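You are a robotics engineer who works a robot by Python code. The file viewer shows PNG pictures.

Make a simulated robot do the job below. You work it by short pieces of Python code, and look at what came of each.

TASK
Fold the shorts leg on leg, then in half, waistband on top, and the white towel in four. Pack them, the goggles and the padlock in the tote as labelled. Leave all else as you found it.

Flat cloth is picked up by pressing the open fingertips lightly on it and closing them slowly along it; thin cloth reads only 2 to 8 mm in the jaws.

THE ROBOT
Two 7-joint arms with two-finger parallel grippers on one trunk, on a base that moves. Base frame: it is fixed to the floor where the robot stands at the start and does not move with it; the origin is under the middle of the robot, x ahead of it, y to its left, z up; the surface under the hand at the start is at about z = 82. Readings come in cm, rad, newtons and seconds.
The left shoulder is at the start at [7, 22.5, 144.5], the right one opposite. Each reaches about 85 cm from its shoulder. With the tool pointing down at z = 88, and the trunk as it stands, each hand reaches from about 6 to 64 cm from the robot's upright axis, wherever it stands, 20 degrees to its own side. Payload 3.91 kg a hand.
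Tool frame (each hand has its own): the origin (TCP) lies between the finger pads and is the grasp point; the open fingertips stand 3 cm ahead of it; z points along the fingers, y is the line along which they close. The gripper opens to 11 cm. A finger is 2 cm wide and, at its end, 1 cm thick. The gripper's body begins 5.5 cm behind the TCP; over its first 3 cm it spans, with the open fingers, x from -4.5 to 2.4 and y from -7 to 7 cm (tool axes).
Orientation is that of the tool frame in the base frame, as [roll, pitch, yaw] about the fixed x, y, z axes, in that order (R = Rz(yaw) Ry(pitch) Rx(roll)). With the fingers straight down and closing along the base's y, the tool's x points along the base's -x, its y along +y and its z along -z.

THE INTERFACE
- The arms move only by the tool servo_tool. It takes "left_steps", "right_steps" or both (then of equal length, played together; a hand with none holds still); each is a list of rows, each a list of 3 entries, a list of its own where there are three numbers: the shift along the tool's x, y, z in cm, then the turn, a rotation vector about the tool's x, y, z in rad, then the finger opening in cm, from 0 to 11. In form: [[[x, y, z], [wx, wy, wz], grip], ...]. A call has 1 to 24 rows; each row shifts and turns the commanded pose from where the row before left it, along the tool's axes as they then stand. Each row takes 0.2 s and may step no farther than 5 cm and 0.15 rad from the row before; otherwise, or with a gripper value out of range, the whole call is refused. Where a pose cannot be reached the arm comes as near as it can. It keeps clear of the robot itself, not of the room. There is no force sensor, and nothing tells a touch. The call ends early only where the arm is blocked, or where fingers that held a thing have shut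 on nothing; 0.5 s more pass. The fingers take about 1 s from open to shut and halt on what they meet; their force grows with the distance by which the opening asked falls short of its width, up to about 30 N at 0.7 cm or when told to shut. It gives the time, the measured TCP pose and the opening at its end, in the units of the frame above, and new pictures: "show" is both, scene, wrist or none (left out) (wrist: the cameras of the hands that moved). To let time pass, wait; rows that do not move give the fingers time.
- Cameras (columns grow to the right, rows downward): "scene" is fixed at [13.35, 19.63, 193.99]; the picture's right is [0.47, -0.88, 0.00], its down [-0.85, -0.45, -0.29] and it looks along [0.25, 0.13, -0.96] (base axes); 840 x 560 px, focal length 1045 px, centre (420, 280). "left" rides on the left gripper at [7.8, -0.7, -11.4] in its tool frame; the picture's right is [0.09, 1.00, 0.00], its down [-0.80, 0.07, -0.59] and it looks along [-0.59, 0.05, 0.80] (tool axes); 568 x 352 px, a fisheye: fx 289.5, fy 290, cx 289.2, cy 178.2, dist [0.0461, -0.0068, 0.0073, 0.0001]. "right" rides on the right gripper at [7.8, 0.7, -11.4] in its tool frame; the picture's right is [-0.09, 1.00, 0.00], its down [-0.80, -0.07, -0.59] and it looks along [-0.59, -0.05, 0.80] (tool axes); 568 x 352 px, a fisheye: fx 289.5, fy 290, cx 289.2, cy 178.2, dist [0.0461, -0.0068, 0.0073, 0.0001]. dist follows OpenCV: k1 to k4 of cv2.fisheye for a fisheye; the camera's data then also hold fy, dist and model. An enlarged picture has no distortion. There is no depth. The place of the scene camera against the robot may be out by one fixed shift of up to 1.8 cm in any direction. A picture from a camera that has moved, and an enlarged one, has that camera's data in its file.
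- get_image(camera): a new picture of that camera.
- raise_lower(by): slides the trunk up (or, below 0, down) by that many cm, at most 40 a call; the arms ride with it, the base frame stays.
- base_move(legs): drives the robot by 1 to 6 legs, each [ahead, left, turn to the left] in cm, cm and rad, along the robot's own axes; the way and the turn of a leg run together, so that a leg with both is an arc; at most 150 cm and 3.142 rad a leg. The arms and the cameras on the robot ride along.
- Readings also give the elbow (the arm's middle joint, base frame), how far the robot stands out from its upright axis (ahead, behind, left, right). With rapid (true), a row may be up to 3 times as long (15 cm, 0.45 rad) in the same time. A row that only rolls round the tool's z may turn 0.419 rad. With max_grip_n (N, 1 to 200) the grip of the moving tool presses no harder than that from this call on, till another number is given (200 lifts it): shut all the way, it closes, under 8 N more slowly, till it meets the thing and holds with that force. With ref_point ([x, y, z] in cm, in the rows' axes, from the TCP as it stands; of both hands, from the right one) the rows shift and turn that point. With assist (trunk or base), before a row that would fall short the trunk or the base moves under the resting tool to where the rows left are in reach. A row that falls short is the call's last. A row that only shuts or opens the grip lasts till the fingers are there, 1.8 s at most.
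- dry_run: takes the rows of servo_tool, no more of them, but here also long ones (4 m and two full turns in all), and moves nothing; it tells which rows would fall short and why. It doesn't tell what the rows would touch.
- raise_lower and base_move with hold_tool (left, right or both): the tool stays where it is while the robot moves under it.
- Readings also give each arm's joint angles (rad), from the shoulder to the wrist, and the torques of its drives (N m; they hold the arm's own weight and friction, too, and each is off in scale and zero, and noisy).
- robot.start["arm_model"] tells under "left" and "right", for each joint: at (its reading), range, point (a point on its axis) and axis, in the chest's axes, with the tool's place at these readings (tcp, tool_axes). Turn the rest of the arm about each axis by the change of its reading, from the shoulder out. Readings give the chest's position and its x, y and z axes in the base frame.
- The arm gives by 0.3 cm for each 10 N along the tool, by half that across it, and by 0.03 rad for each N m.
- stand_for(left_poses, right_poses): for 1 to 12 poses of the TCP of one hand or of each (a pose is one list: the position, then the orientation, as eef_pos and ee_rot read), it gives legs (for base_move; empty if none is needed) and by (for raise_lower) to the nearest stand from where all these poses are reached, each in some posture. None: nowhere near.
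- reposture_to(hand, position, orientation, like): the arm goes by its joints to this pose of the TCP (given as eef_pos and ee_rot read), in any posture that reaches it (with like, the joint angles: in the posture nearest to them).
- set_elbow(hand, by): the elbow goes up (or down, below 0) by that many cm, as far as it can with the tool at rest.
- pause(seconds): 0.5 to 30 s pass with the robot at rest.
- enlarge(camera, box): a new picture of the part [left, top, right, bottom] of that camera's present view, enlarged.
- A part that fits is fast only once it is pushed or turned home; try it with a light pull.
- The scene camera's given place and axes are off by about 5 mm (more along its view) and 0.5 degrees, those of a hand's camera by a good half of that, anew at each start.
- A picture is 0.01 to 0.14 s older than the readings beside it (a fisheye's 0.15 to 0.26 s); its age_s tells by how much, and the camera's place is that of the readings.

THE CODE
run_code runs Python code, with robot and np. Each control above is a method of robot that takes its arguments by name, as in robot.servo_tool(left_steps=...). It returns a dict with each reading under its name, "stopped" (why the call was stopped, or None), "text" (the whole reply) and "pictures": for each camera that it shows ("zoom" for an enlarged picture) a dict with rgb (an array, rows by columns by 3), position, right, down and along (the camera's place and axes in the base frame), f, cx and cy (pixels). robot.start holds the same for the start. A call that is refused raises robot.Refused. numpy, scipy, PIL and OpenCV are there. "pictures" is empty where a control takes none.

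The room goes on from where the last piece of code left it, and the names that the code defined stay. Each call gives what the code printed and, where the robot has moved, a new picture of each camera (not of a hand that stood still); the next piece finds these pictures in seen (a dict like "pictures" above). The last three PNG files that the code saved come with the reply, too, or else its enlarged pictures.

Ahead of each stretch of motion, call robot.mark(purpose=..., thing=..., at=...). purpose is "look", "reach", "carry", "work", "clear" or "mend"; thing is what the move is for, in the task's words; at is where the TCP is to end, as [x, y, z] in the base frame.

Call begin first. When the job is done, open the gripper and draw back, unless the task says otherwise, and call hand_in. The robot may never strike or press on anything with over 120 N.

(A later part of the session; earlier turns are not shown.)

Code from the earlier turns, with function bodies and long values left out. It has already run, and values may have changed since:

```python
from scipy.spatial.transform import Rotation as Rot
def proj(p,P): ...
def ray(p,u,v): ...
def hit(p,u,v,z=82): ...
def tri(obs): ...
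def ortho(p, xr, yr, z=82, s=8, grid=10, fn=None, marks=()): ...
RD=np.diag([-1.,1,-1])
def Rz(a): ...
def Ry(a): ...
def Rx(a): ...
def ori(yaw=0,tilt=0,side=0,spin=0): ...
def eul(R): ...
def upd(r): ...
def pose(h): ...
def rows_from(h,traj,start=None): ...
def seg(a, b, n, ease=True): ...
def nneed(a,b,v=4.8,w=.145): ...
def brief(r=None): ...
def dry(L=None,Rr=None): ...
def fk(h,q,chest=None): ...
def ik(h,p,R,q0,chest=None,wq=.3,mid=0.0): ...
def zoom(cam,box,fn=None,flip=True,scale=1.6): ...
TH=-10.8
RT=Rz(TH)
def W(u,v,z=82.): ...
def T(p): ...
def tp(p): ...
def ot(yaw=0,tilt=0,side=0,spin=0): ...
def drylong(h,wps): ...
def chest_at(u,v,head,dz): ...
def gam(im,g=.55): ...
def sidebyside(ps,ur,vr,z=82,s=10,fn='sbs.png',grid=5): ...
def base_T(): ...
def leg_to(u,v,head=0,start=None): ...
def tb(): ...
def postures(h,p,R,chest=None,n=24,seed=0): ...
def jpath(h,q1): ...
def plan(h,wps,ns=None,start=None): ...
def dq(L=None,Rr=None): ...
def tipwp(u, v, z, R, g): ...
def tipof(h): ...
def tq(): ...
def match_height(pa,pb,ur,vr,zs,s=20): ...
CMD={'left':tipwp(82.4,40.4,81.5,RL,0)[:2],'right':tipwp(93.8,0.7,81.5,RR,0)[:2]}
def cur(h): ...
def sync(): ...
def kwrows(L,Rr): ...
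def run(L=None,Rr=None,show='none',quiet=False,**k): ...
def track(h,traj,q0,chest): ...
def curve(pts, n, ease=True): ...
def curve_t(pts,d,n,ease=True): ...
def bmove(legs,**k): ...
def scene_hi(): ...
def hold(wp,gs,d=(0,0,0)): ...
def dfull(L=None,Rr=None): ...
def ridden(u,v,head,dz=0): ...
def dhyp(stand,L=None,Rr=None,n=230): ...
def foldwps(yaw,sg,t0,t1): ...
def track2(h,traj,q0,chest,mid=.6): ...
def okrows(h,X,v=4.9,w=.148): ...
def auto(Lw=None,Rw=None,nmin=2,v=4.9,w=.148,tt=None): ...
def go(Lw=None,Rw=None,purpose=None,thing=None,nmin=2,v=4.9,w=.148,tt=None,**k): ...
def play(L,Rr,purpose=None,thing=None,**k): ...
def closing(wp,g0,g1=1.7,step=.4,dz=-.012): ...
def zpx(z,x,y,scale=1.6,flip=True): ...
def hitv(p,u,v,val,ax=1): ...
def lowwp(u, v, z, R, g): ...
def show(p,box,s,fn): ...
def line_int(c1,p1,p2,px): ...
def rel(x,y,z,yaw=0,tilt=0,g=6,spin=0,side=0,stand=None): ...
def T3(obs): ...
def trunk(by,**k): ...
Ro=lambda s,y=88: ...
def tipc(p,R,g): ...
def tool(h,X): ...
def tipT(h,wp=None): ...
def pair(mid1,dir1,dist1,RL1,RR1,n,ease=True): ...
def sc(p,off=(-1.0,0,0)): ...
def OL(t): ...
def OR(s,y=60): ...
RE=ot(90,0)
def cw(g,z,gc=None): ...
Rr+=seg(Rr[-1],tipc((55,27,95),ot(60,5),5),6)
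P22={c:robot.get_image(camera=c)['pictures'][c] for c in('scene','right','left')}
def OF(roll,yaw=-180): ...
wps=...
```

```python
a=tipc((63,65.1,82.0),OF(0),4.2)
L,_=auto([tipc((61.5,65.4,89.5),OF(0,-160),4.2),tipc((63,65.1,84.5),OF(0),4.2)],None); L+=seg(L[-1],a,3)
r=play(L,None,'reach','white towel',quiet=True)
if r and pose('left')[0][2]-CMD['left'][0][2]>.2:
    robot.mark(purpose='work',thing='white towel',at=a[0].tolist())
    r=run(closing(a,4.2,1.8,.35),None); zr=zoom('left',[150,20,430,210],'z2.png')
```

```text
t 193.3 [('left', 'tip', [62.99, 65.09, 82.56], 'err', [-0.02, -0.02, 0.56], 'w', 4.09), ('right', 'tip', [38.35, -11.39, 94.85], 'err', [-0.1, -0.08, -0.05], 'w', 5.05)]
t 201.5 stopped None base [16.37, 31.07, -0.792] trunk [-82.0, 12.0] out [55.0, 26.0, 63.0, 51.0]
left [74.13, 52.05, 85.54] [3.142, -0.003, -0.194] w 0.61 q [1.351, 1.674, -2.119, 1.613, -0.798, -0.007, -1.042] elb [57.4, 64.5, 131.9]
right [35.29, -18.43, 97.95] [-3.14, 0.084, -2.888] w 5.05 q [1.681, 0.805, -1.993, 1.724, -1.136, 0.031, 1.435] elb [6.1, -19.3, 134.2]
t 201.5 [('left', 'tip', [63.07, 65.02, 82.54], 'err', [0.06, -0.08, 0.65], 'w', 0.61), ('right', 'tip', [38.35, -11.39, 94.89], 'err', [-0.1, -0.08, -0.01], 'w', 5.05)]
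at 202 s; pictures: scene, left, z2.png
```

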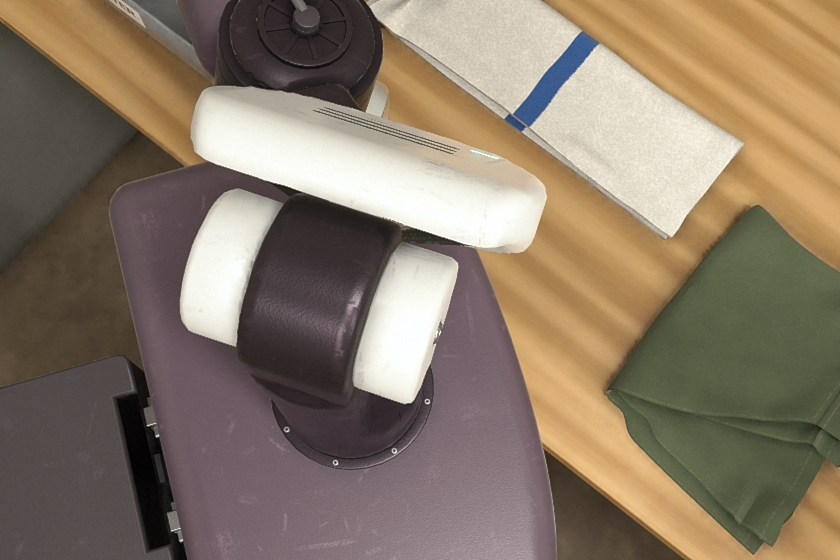

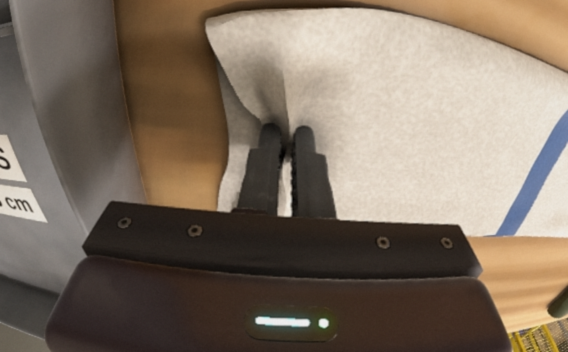

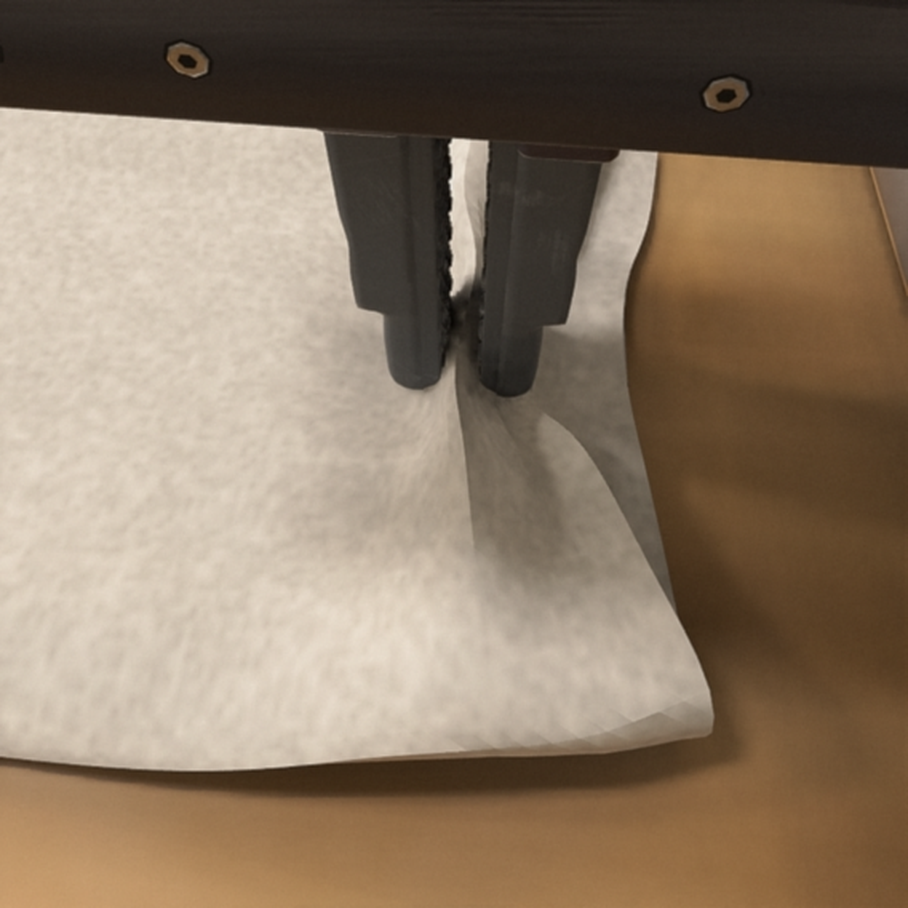

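```python
r=go([tipc((63,63.3,86),OF(4),0)],None,'work','white towel',nmin=4)
zr=zoom('left',[150,20,430,210],'z2.png'); zq=zoom('right',[480,170,568,280],'z1.png')
```

```text
t 203.3 stopped None base [16.37, 31.07, -0.792] trunk [-82.0, 12.0] out [55.0, 26.0, 61.0, 50.0]
left [73.62, 49.99, 89.07] [-3.074, 0.0, -0.188] w 0.43 q [1.429, 1.716, -2.037, 1.742, -1.004, -0.133, -0.969] elb [56.5, 65.2, 131.9]
right [35.42, -18.36, 97.97] [-3.14, 0.084, -2.888] w 5.05 q [1.684, 0.808, -1.991, 1.73, -1.14, 0.033, 1.436] elb [6.0, -19.3, 134.1]
t 203.3 [('left', 'tip', [62.95, 63.1, 86.08], 'err', [-0.05, -0.19, 0.08], 'w', 0.43), ('right', 'tip', [38.46, -11.29, 94.91], 'err', [0.02, 0.01, 0.01], 'w', 5.05)]
at 203 s; pictures: scene, left, z2.png, z1.png
```

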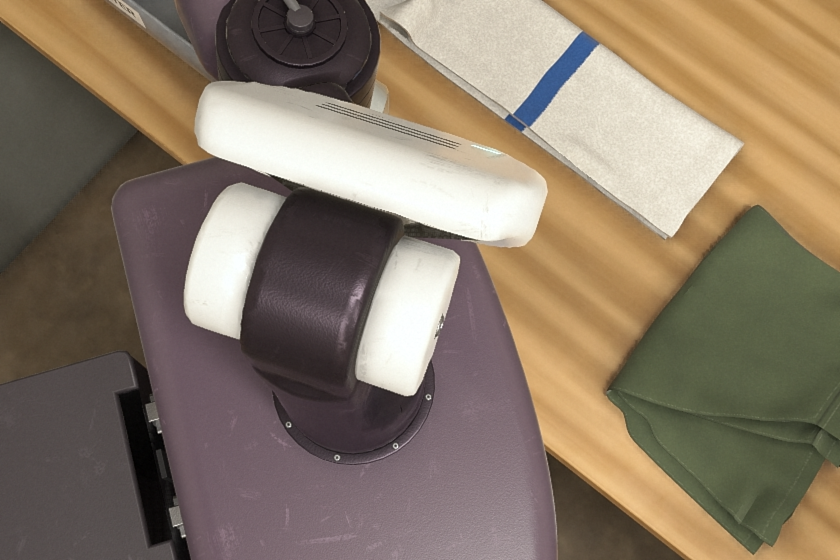

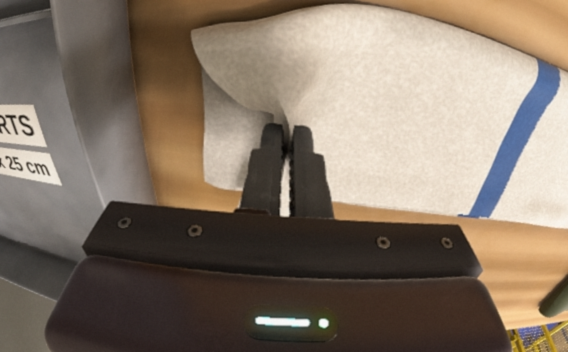

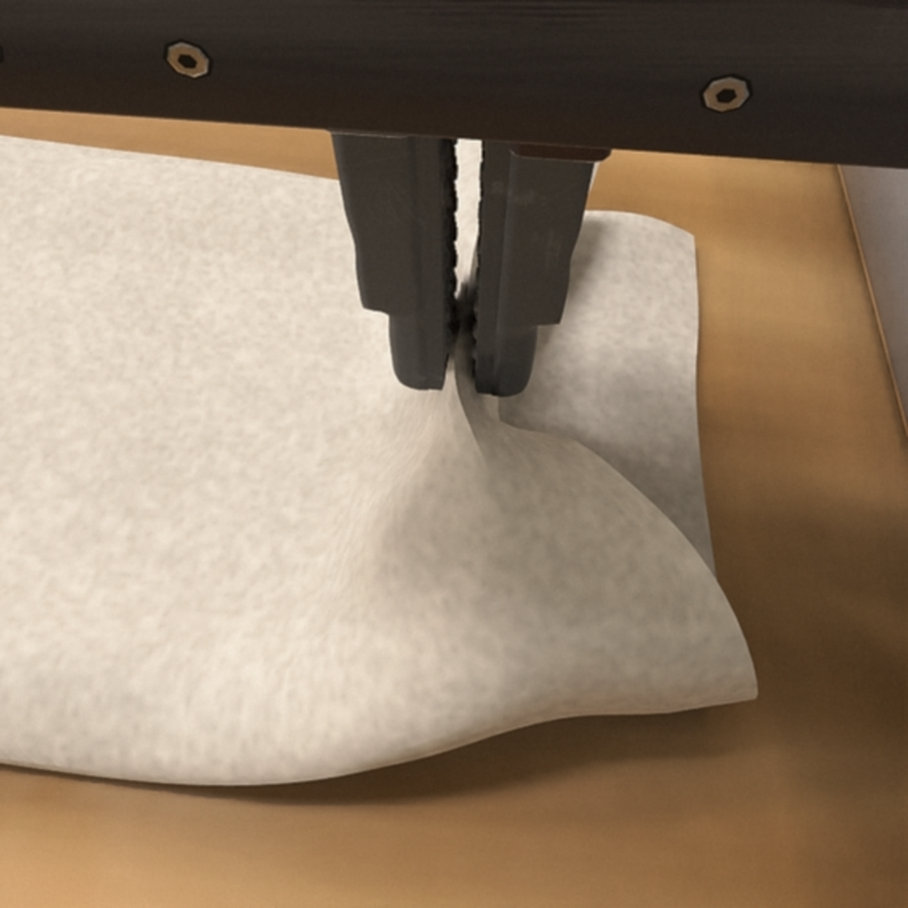

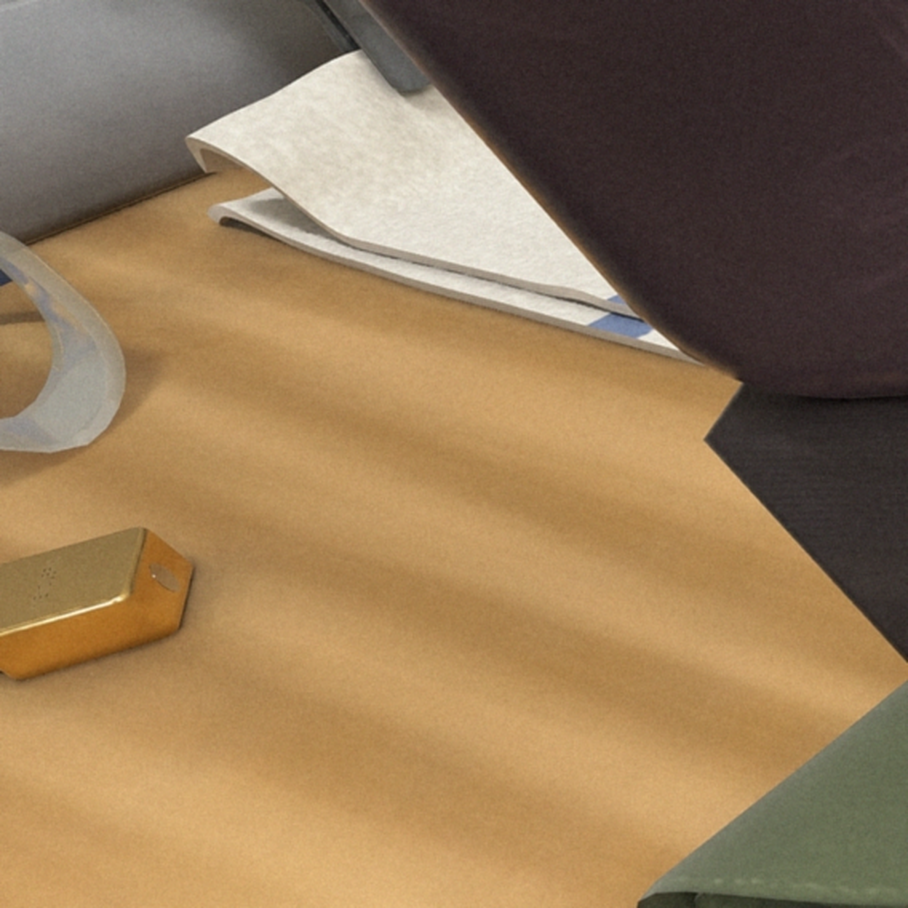

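```python
L=seg(cur('left'),tipc((63,64.6,83.2),OF(0),0),4)
L+=[tipc((63,v,z),OF(0),g) for v,z,g in[(64.7,83.2,1.5),(65,83.3,2.8),(65.4,83.6,4.2),(65.9,84.3,5.4),(66.5,85.3,6.2),(66.8,86,6.2)]]
r=play(L,None,'mend','white towel')
zr=zoom('left',[150,0,430,210],'z2.png')
ortho(tp(zr),(52,74),(56,76),z=82.6,s=40,grid=2,fn='o_l.png');
```

```text
t 206.0 stopped None base [16.37, 31.07, -0.792] trunk [-82.0, 12.0] out [55.0, 26.0, 64.0, 50.0]
left [74.26, 53.69, 89.12] [-3.142, 0.004, -0.19] w 6.18 q [1.386, 1.792, -2.014, 1.672, -0.946, -0.017, -1.107] elb [54.7, 66.6, 132.5]
right [35.4, -18.35, 97.98] [-3.14, 0.084, -2.888] w 5.05 q [1.684, 0.808, -1.991, 1.728, -1.14, 0.033, 1.435] elb [6.0, -19.3, 134.1]
t 206.0 [('left', 'tip', [62.87, 66.65, 86.12], 'err', [-0.12, -0.15, 0.12], 'w', 6.18), ('right', 'tip', [38.44, -11.29, 94.92], 'err', [-0.0, 0.02, 0.02], 'w', 5.05)]
at 206 s; pictures: scene, left, z2.png, o_l.png
```

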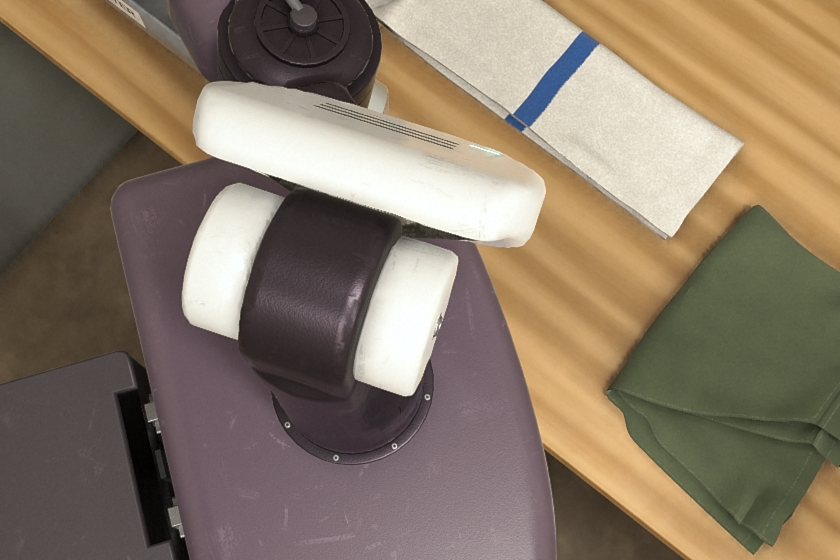

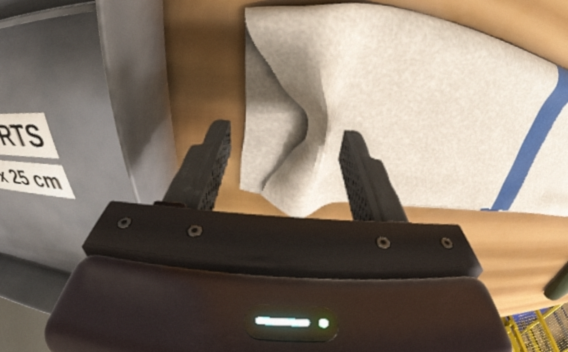

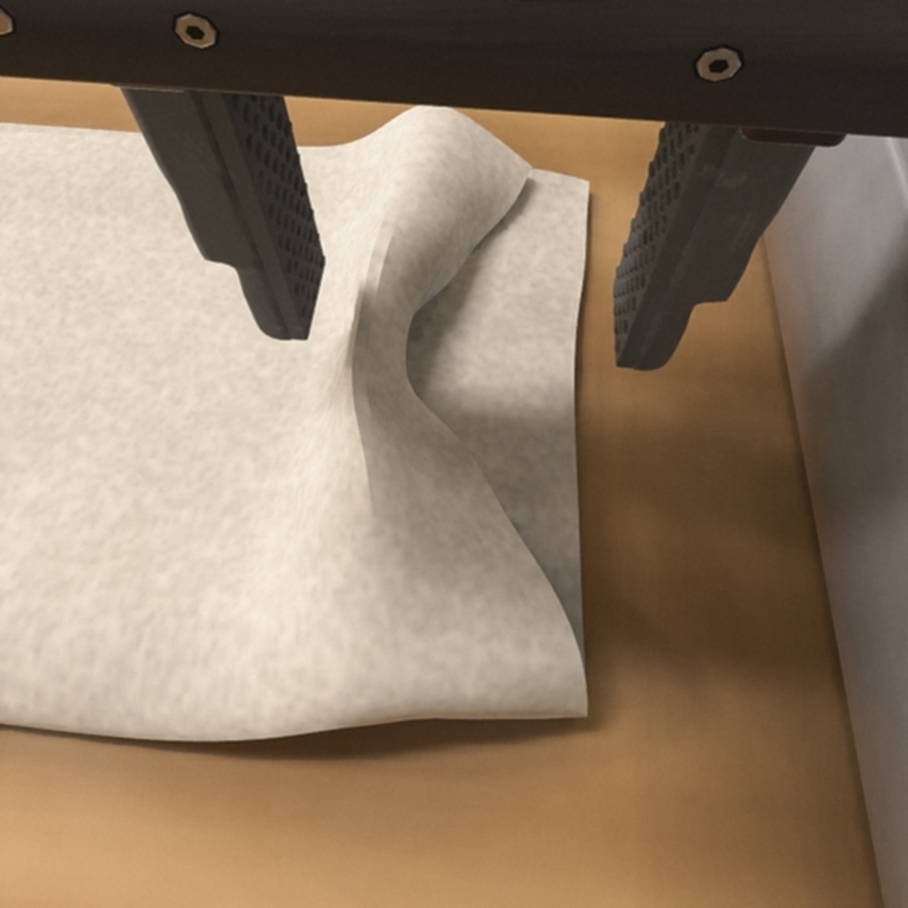

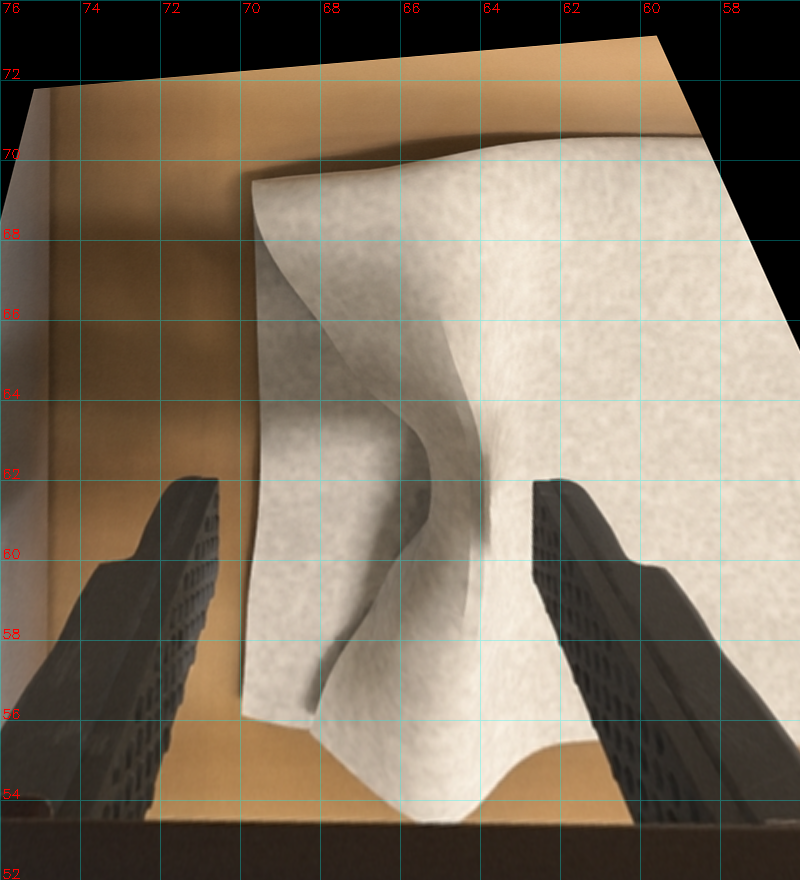

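```python
def sweepwp(pin,out,g,dz,cap=12,gc=None,R0=None):
    # pin: inner pad's tip corner (table axes); out: unit direction to the outer finger; the outer tip stands dz lower
    out=np.array([out[0],out[1],0.]); ang=min(np.radians(cap),np.arcsin(min(1,dz/(g+.4))))
    ax=np.cross([0,0,1.],out); Rr_=Rot.from_rotvec(RT@ax*ang).as_matrix(); R=Rr_@R0
    o=T(Rr_@(RT@out)); return tipc(np.array(pin)+o*g/2,R,g if gc is None else gc)
pin=(63,63.6,82.2)
L=seg(cur('left'),sweepwp((63,63.4,84),(0,1),6.7,.53,R0=OF(0)),2); L+=seg(L[-1],sweepwp(pin,(0,1),6.7,.53,R0=OF(0)),4)
r=play(L,None,'mend','white towel',quiet=True)
gs=[6.2,5.7,5.2,4.7,4.2,3.7,3.2,2.7,2.2,0,0,0,0]; ga=[6.7,6.3,5.8,5.3,4.8,4.3,3.8,3.3,2.8,2.2,1.6,1.2,1.1]
L=[sweepwp(pin,(0,1),a_,.53,12,g,OF(0)) for g,a_ in zip(gs,ga)]
r=play(L,None); zr=zoom('left',[150,0,430,210],'z2.png')
```

```text
t 207.4 [('left', 'tip', [62.95, 66.68, 82.33], 'err', [-0.06, -0.26, 0.38], 'w', 6.67), ('right', 'tip', [38.39, -11.32, 94.91], 'err', [-0.06, -0.01, 0.01], 'w', 5.05)]
t 210.6 stopped None base [16.37, 31.08, -0.792] trunk [-82.0, 12.0] out [55.0, 26.0, 65.0, 50.0]
left [73.95, 51.76, 85.34] [2.93, 0.002, -0.19] w 0.81 q [1.321, 1.717, -2.136, 1.562, -0.663, 0.232, -1.107] elb [56.3, 65.4, 132.1]
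right [35.39, -18.35, 97.97] [-3.14, 0.084, -2.887] w 5.05 q [1.684, 0.806, -1.991, 1.724, -1.14, 0.035, 1.435] elb [6.1, -19.3, 134.1]
t 210.6 [('left', 'tip', [62.93, 64.07, 82.41], 'err', [-0.06, -0.06, 0.32], 'w', 0.81), ('right', 'tip', [38.43, -11.29, 94.91], 'err', [-0.01, 0.02, 0.01], 'w', 5.05)]
at 211 s; pictures: scene, left, z2.png
```

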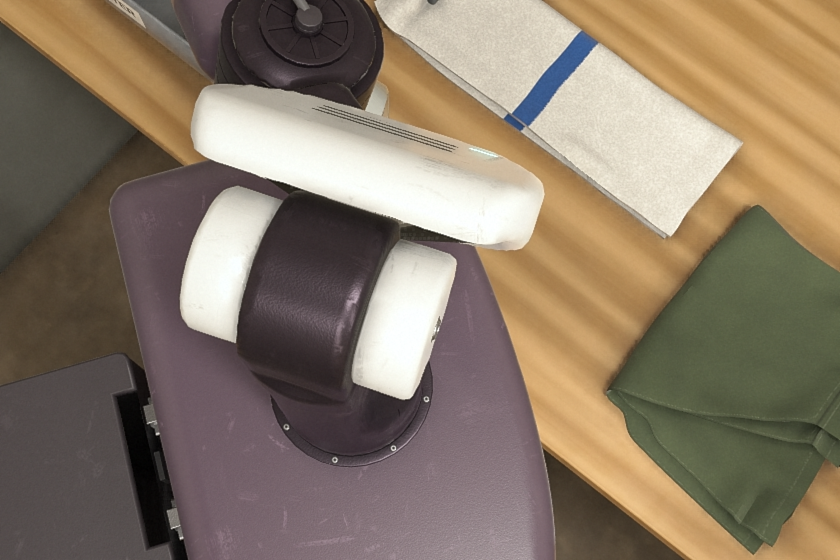

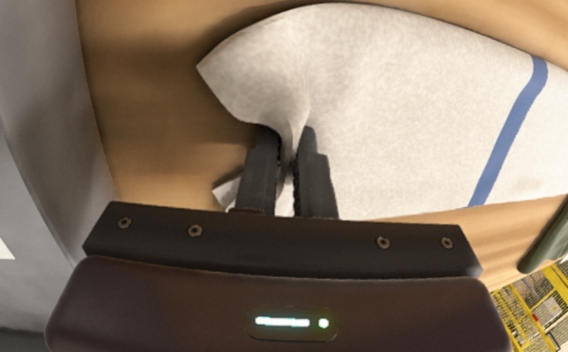

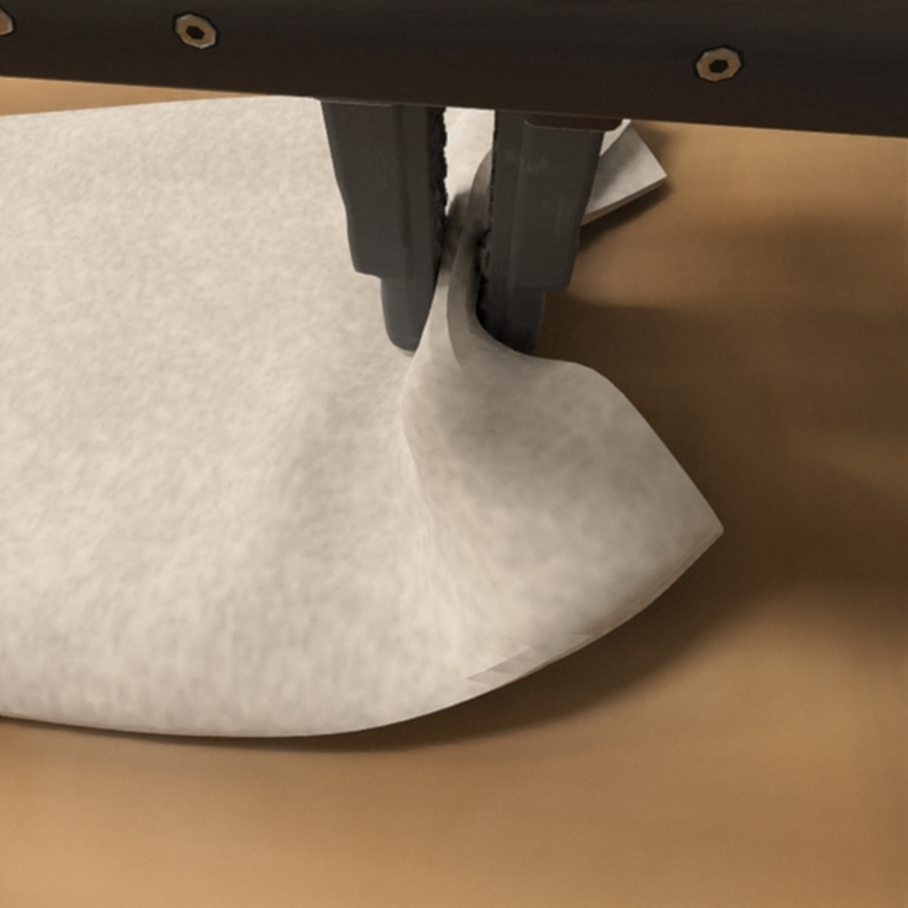

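```python
Lw=[tipc((63,61,87.5),OF(0),0),tipc((63,54.5,93.3),OF(15),0),tipc((63,46,95.3),OF(30),0),tipc((63,38,92.3),OF(40),0),tipc((63,32.5,87),OF(42),0)]
print(dq(Lw+[tipc((63,24,91),OF(35),4)],None))
r=go(Lw,None,'work','white towel',nmin=17)
P23={c:robot.get_image(camera=c)['pictures'][c] for c in('scene','right','left')}
c=ortho(tp(sc(P23['scene'])),(48,78),(16,60),z=83,s=22,grid=5,fn='o_s.png'); zr=zoom('left',[130,0,450,210],'z2.png')
```

```text
every row is in reach
t 215.5 stopped None base [16.37, 31.07, -0.792] trunk [-82.0, 12.0] out [59.0, 26.0, 31.0, 51.0]
left [67.48, 18.04, 89.28] [-2.403, -0.002, -0.188] w 0.72 q [1.499, 0.079, -2.505, 1.033, -1.471, 0.389, -0.105] elb [58.8, 21.9, 128.6]
right [35.31, -18.48, 97.92] [-3.14, 0.084, -2.888] w 5.05 q [1.688, 0.813, -1.99, 1.738, -1.141, 0.031, 1.44] elb [5.8, -19.3, 134.1]
t 215.5 [('left', 'tip', [62.91, 32.38, 87.06], 'err', [-0.1, -0.13, 0.05], 'w', 0.72), ('right', 'tip', [38.38, -11.43, 94.86], 'err', [-0.07, -0.12, -0.04], 'w', 5.05)]
at 216 s; pictures: scene, left, o_s.png, z2.png
```

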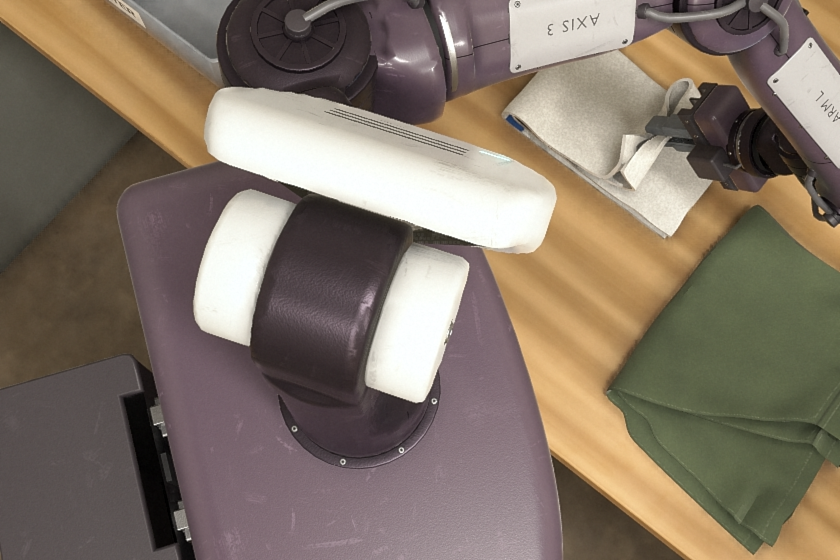

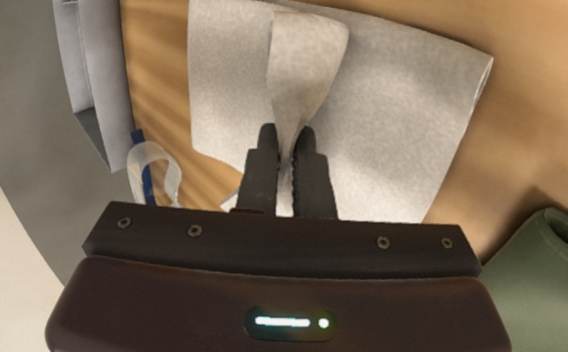

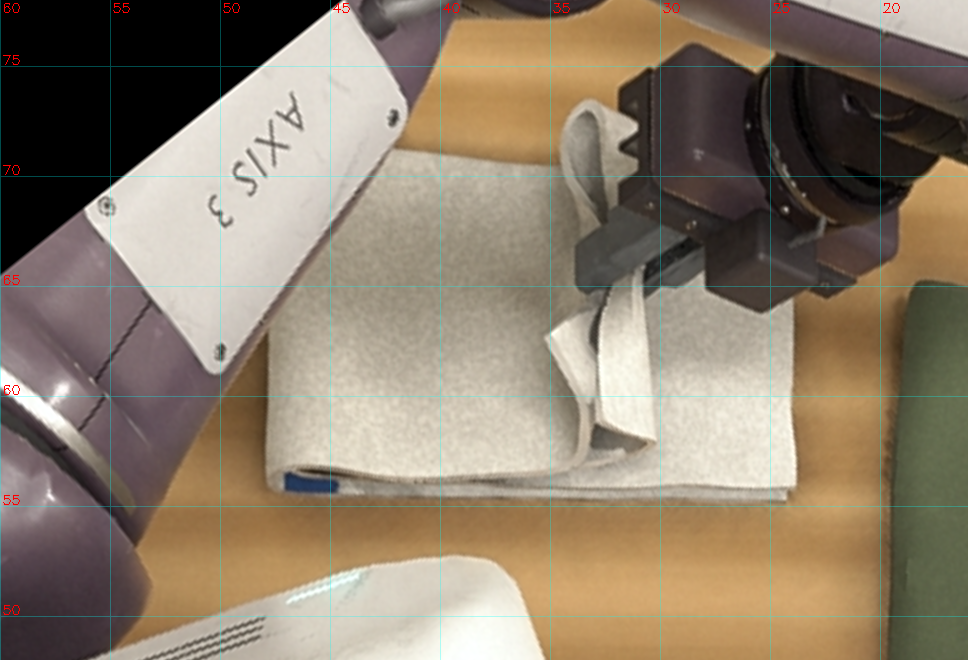

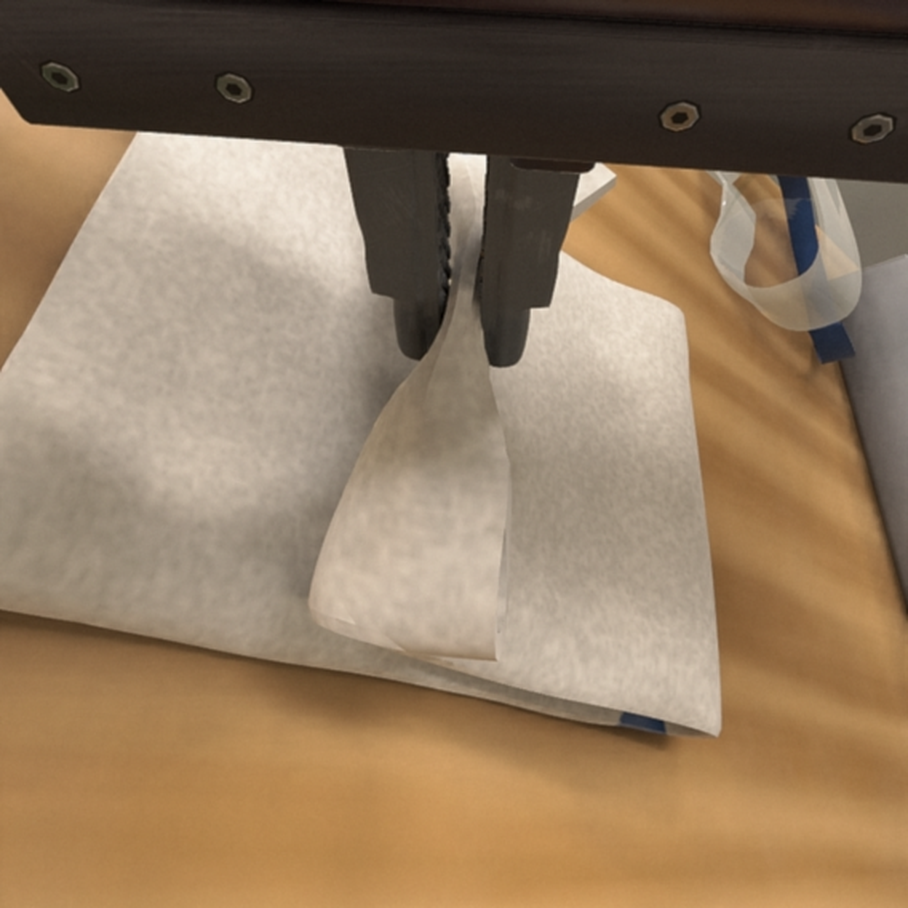

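```python
L=seg(cur('left'),tipc((62.8,29.4,86.6),OF(42),0),4)
r=play(L,None,'work','white towel',quiet=True)
L=[tipc((62.8,v,z),OF(ro),g) for v,z,ro,g in[(29.3,86.6,42,1.6),(29,86.6,41,2.8),(28.5,86.5,39,3.8),(27.5,86.3,36,4.2),(26,86.2,32,4.2),(24.5,86.4,28,4.2),(23.2,87.3,24,4.2),(22.3,89,20,4.6),(22,91,16,5),(22,93,12,5.5)]]
r=play(L,None,'clear','white towel')
P24={c:robot.get_image(camera=c)['pictures'][c] for c in('scene','right','left')}
c=ortho(tp(sc(P24['scene'])),(48,78),(16,60),z=83.3,s=22,grid=5,fn='o_s.png'); zr=zoom('left',[100,0,450,210],'z2.png')
```

```text
NOT RUN 4 left hand would fall short: row 4 (row 4: joint 3, 5 at its end (1 is at the shoulder); short by 0.8 cm and 0.017 rad; the last pose is in reach with the trunk moved by 5.0 cm; with assist the robot looks for a place from which the rows are in reach)
NOT RUN 10 left hand would fall short: row 1 (row 1: joint 3, 5 at its end (1 is at the shoulder); short by 1.1 cm and 0.017 rad; another posture of the arm reaches the last pose; with assist the robot looks for a place from which the rows are in reach)
at 216 s; pictures: scene, o_s.png, z2.png
```

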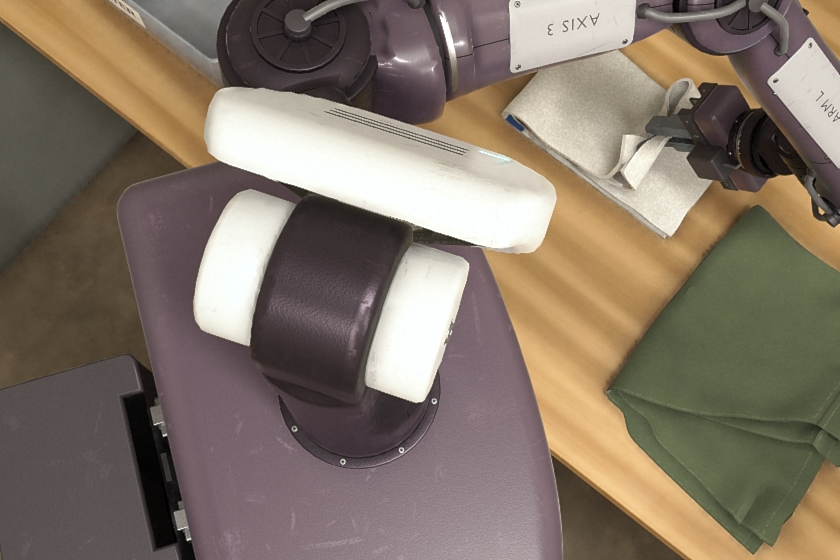

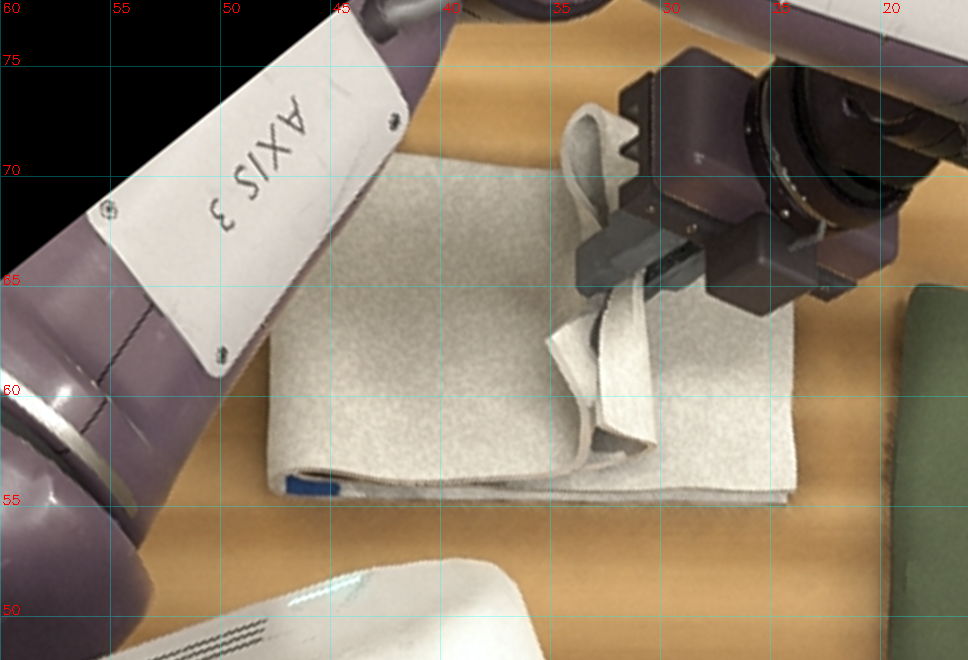

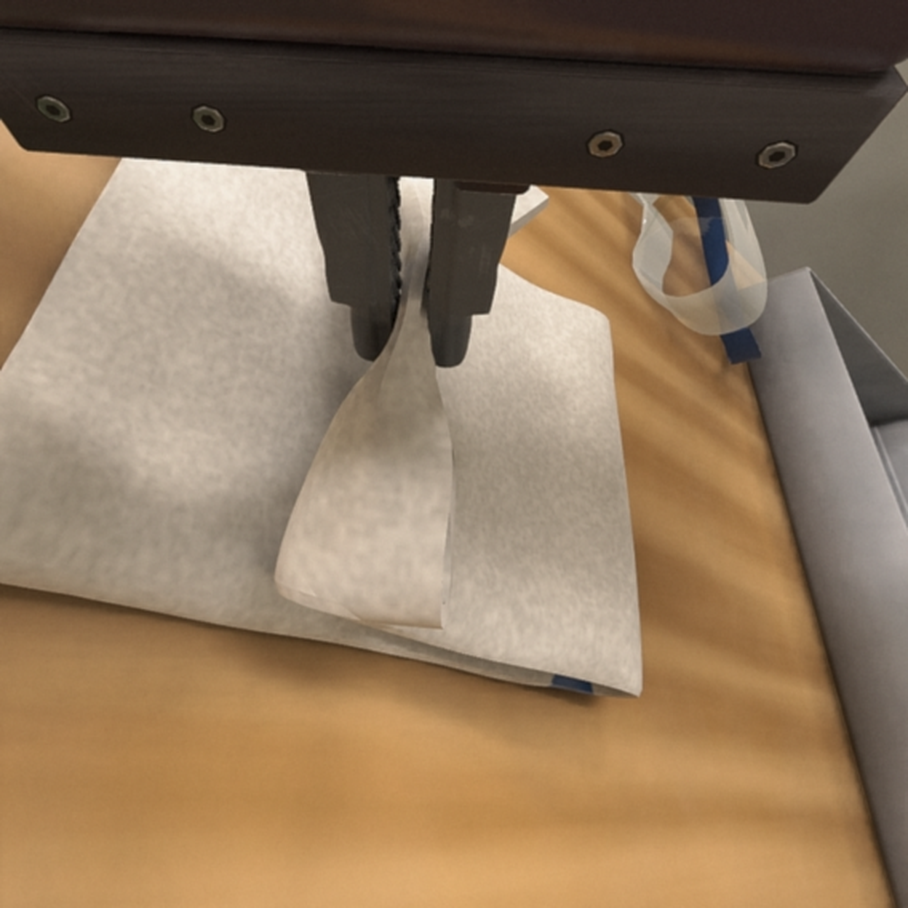

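```python
L=seg(cur('left'),tipc((62.8,29.4,86.5),OF(37),0),4)
L2=[tipc((62.8,v,z),OF(ro),g) for v,z,ro,g in[(29.3,86.5,37,1.6),(29,86.5,36,2.8),(28.5,86.4,35,3.8),(27.5,86.2,32,4.2),(26,86.1,28,4.2),(24.5,86.3,24,4.2),(23.2,87.3,20,4.2),(22.3,89,17,4.6),(22,91,14,5),(22,93,10,5.5)]]
t=dfull(L+L2); print(t)
if 'short' not in t:
    r=play(L,None,'work','white towel',quiet=True)
    r=play(L2,None,'clear','white towel')
    P24={c:robot.get_image(camera=c)['pictures'][c] for c in('scene','right','left')}
    c=ortho(tp(sc(P24['scene'])),(48,78),(16,60),z=83.3,s=22,grid=5,fn='o_s.png'); zr=zoom('left',[100,0,450,210],'z2.png')
```

```text
every row is in reach
t 216.8 [('left', 'tip', [62.68, 29.27, 86.5], 'err', [-0.11, -0.14, -0.01], 'w', 0.72), ('right', 'tip', [38.37, -11.45, 94.85], 'err', [-0.07, -0.15, -0.05], 'w', 5.05)]
t 219.3 stopped None base [16.37, 31.07, -0.792] trunk [-82.0, 12.0] out [60.0, 26.0, 41.0, 51.0]
left [65.59, 9.18, 96.04] [-2.962, -0.002, -0.19] w 5.48 q [1.758, 0.421, -2.227, 1.477, -1.189, 0.229, 0.052] elb [64.3, 30.1, 136.6]
right [35.34, -18.52, 97.9] [-3.142, 0.084, -2.889] w 5.05 q [1.684, 0.81, -1.991, 1.733, -1.138, 0.03, 1.438] elb [5.9, -19.3, 134.2]
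t 219.3 [('left', 'tip', [62.71, 21.84, 93.09], 'err', [-0.09, -0.17, 0.09], 'w', 5.48), ('right', 'tip', [38.41, -11.46, 94.84], 'err', [-0.03, -0.16, -0.06], 'w', 5.05)]
at 219 s; pictures: scene, left, o_s.png, z2.png
```

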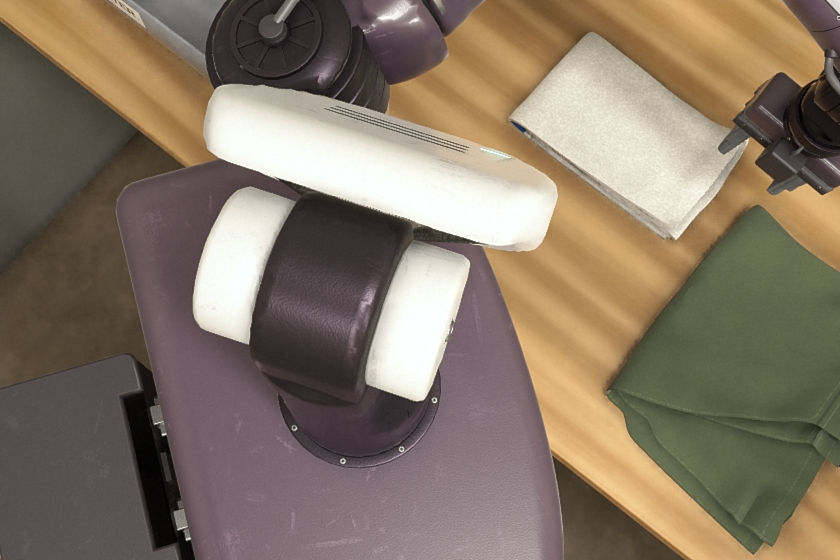

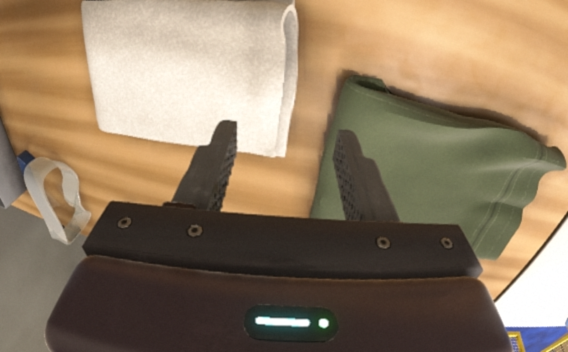

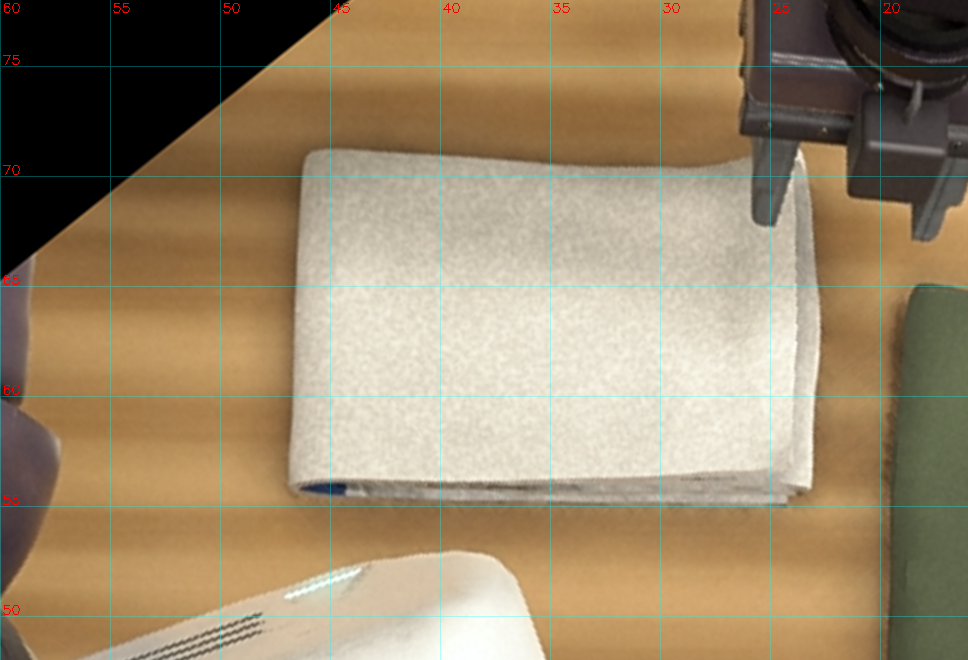

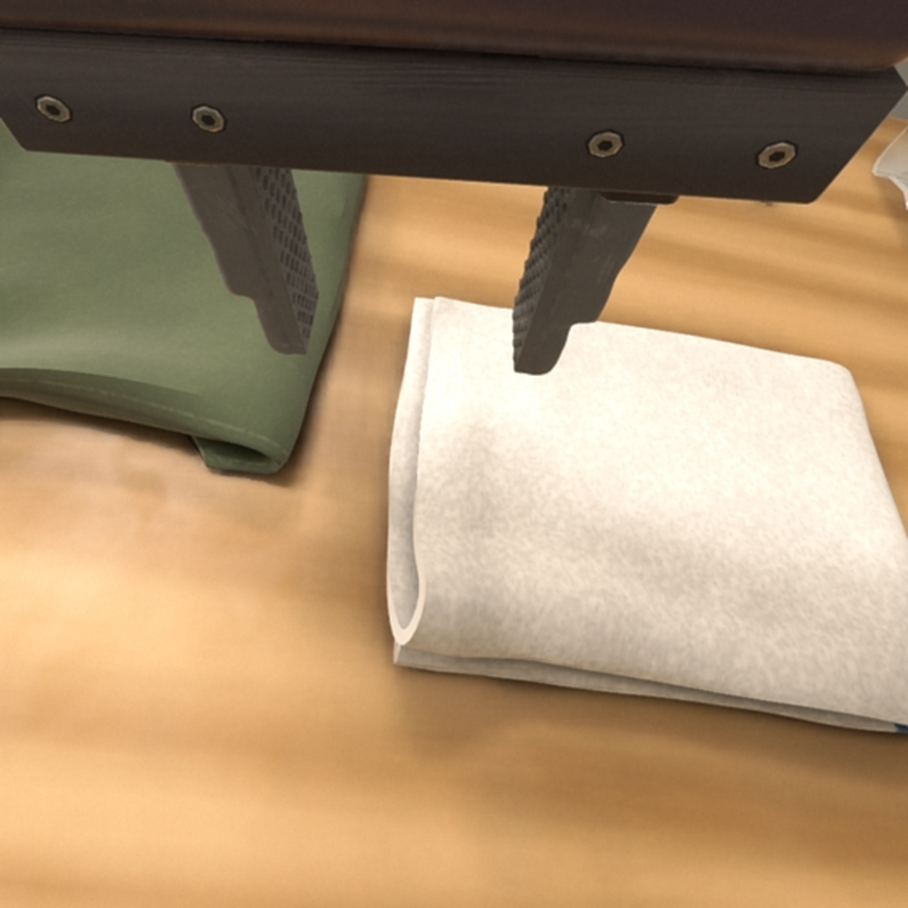

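```python
def grip_sh(uL=59,uR=42.5,yL=-180,yR=0,g=5.8,z=82.6):
    return sweepwp((uL,14.5,z),(0,1),g,.9,15,None,OF(0,yL)),sweepwp((uR,14.5,z),(0,1),g,.9,15,None,OF(0,yR))
def up(wp,dz,g=None): return (wp[0]+[0,0,dz],wp[1],wp[2] if g is None else g)
for yR in(0,):
    a,b=grip_sh(yR=yR); a2,b2=grip_sh(yR=yR,g=2)
    print('here',dfull([up(a,8),a,a2,up(a2,30)],[up(b,8),b,b2,up(b2,30)])[:500])
for st in [(6,38,-35),(8,42,-45),(5,42,-40),(10,45,-55),(4,36,-25)]:
    print(st,dhyp(st,[up(a,8),a,a2,up(a2,30)],[up(b,8),b,b2,up(b2,30)],n=170))
ortho(tp(sc(P24['scene'])),(30,72),(-8,28),z=83.5,s=22,grid=5,fn='o_s.png');
```

```text
here every row is in reach
(6, 38, -35) every row is in reach
(8, 42, -45) every row is in reach
(5, 42, -40) every row is in reach
(10, 45, -55) every row is in reach
(4, 36, -25) every row is in reach
at 219 s; pictures: scene, o_s.png
```

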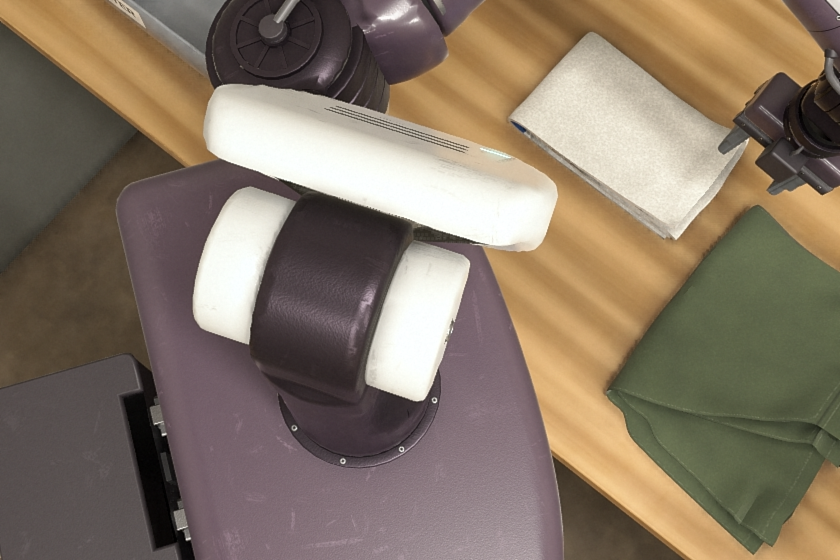

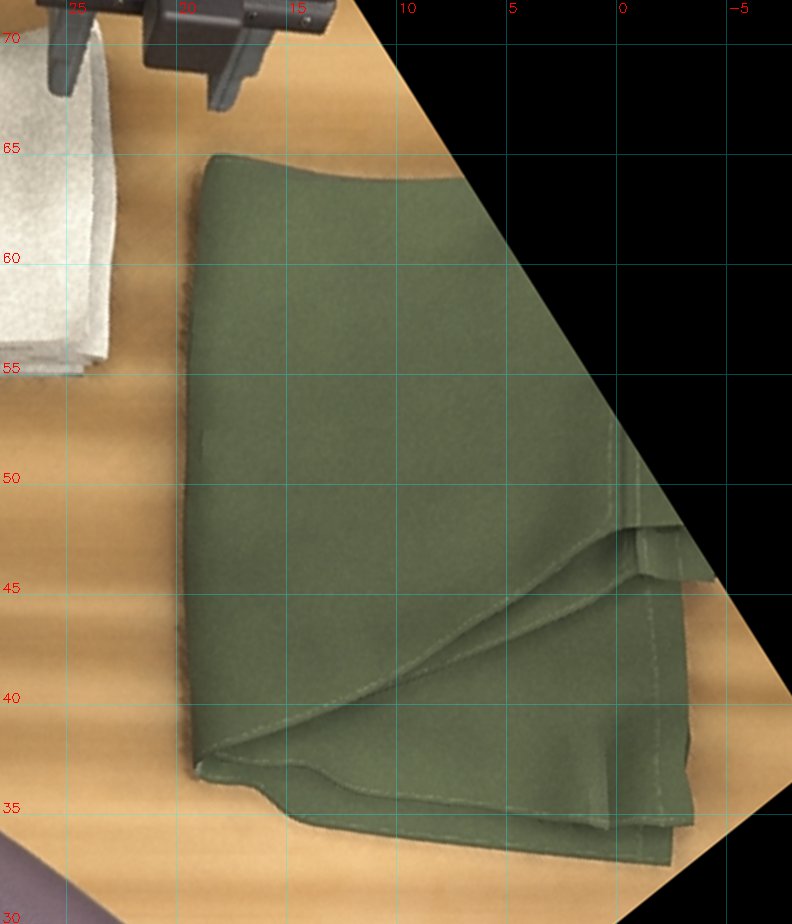

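```python
a,b=grip_sh(59,43)
r=go([up(a,9),up(a,5)],[(up(b,10)[0]+W(-1,-6,0),Rz(10)@b[1],5.5),up(b,5)],'reach','shorts',tt=[0,.7,1])
P25={c:robot.get_image(camera=c)['pictures'][c] for c in('right','left')}
sidebyside([P25['left'],P25['right']],(32,72),(4,28),z=83.5,s=24)
```

```text
t 222.3 stopped None base [16.37, 31.07, -0.792] trunk [-82.0, 12.0] out [57.0, 26.0, 45.0, 28.0]
left [61.24, 6.33, 90.19] [2.998, -0.002, -0.189] w 5.77 q [1.618, 0.553, -2.189, 1.62, -0.833, -0.005, 0.089] elb [65.9, 33.6, 132.6]
right [45.6, 9.48, 90.15] [-2.997, 0.0, 2.953] w 5.65 q [1.473, -0.119, -2.018, 1.545, -1.26, -0.161, 2.648] elb [29.5, -6.4, 128.8]
t 222.3 [('left', 'tip', [58.97, 17.26, 87.22], 'err', [-0.03, -0.11, 0.04], 'w', 5.77), ('right', 'tip', [43.02, 17.42, 87.18], 'err', [0.02, 0.05, 0.0], 'w', 5.65)]
at 222 s; pictures: scene, right, left, sbs.png
```

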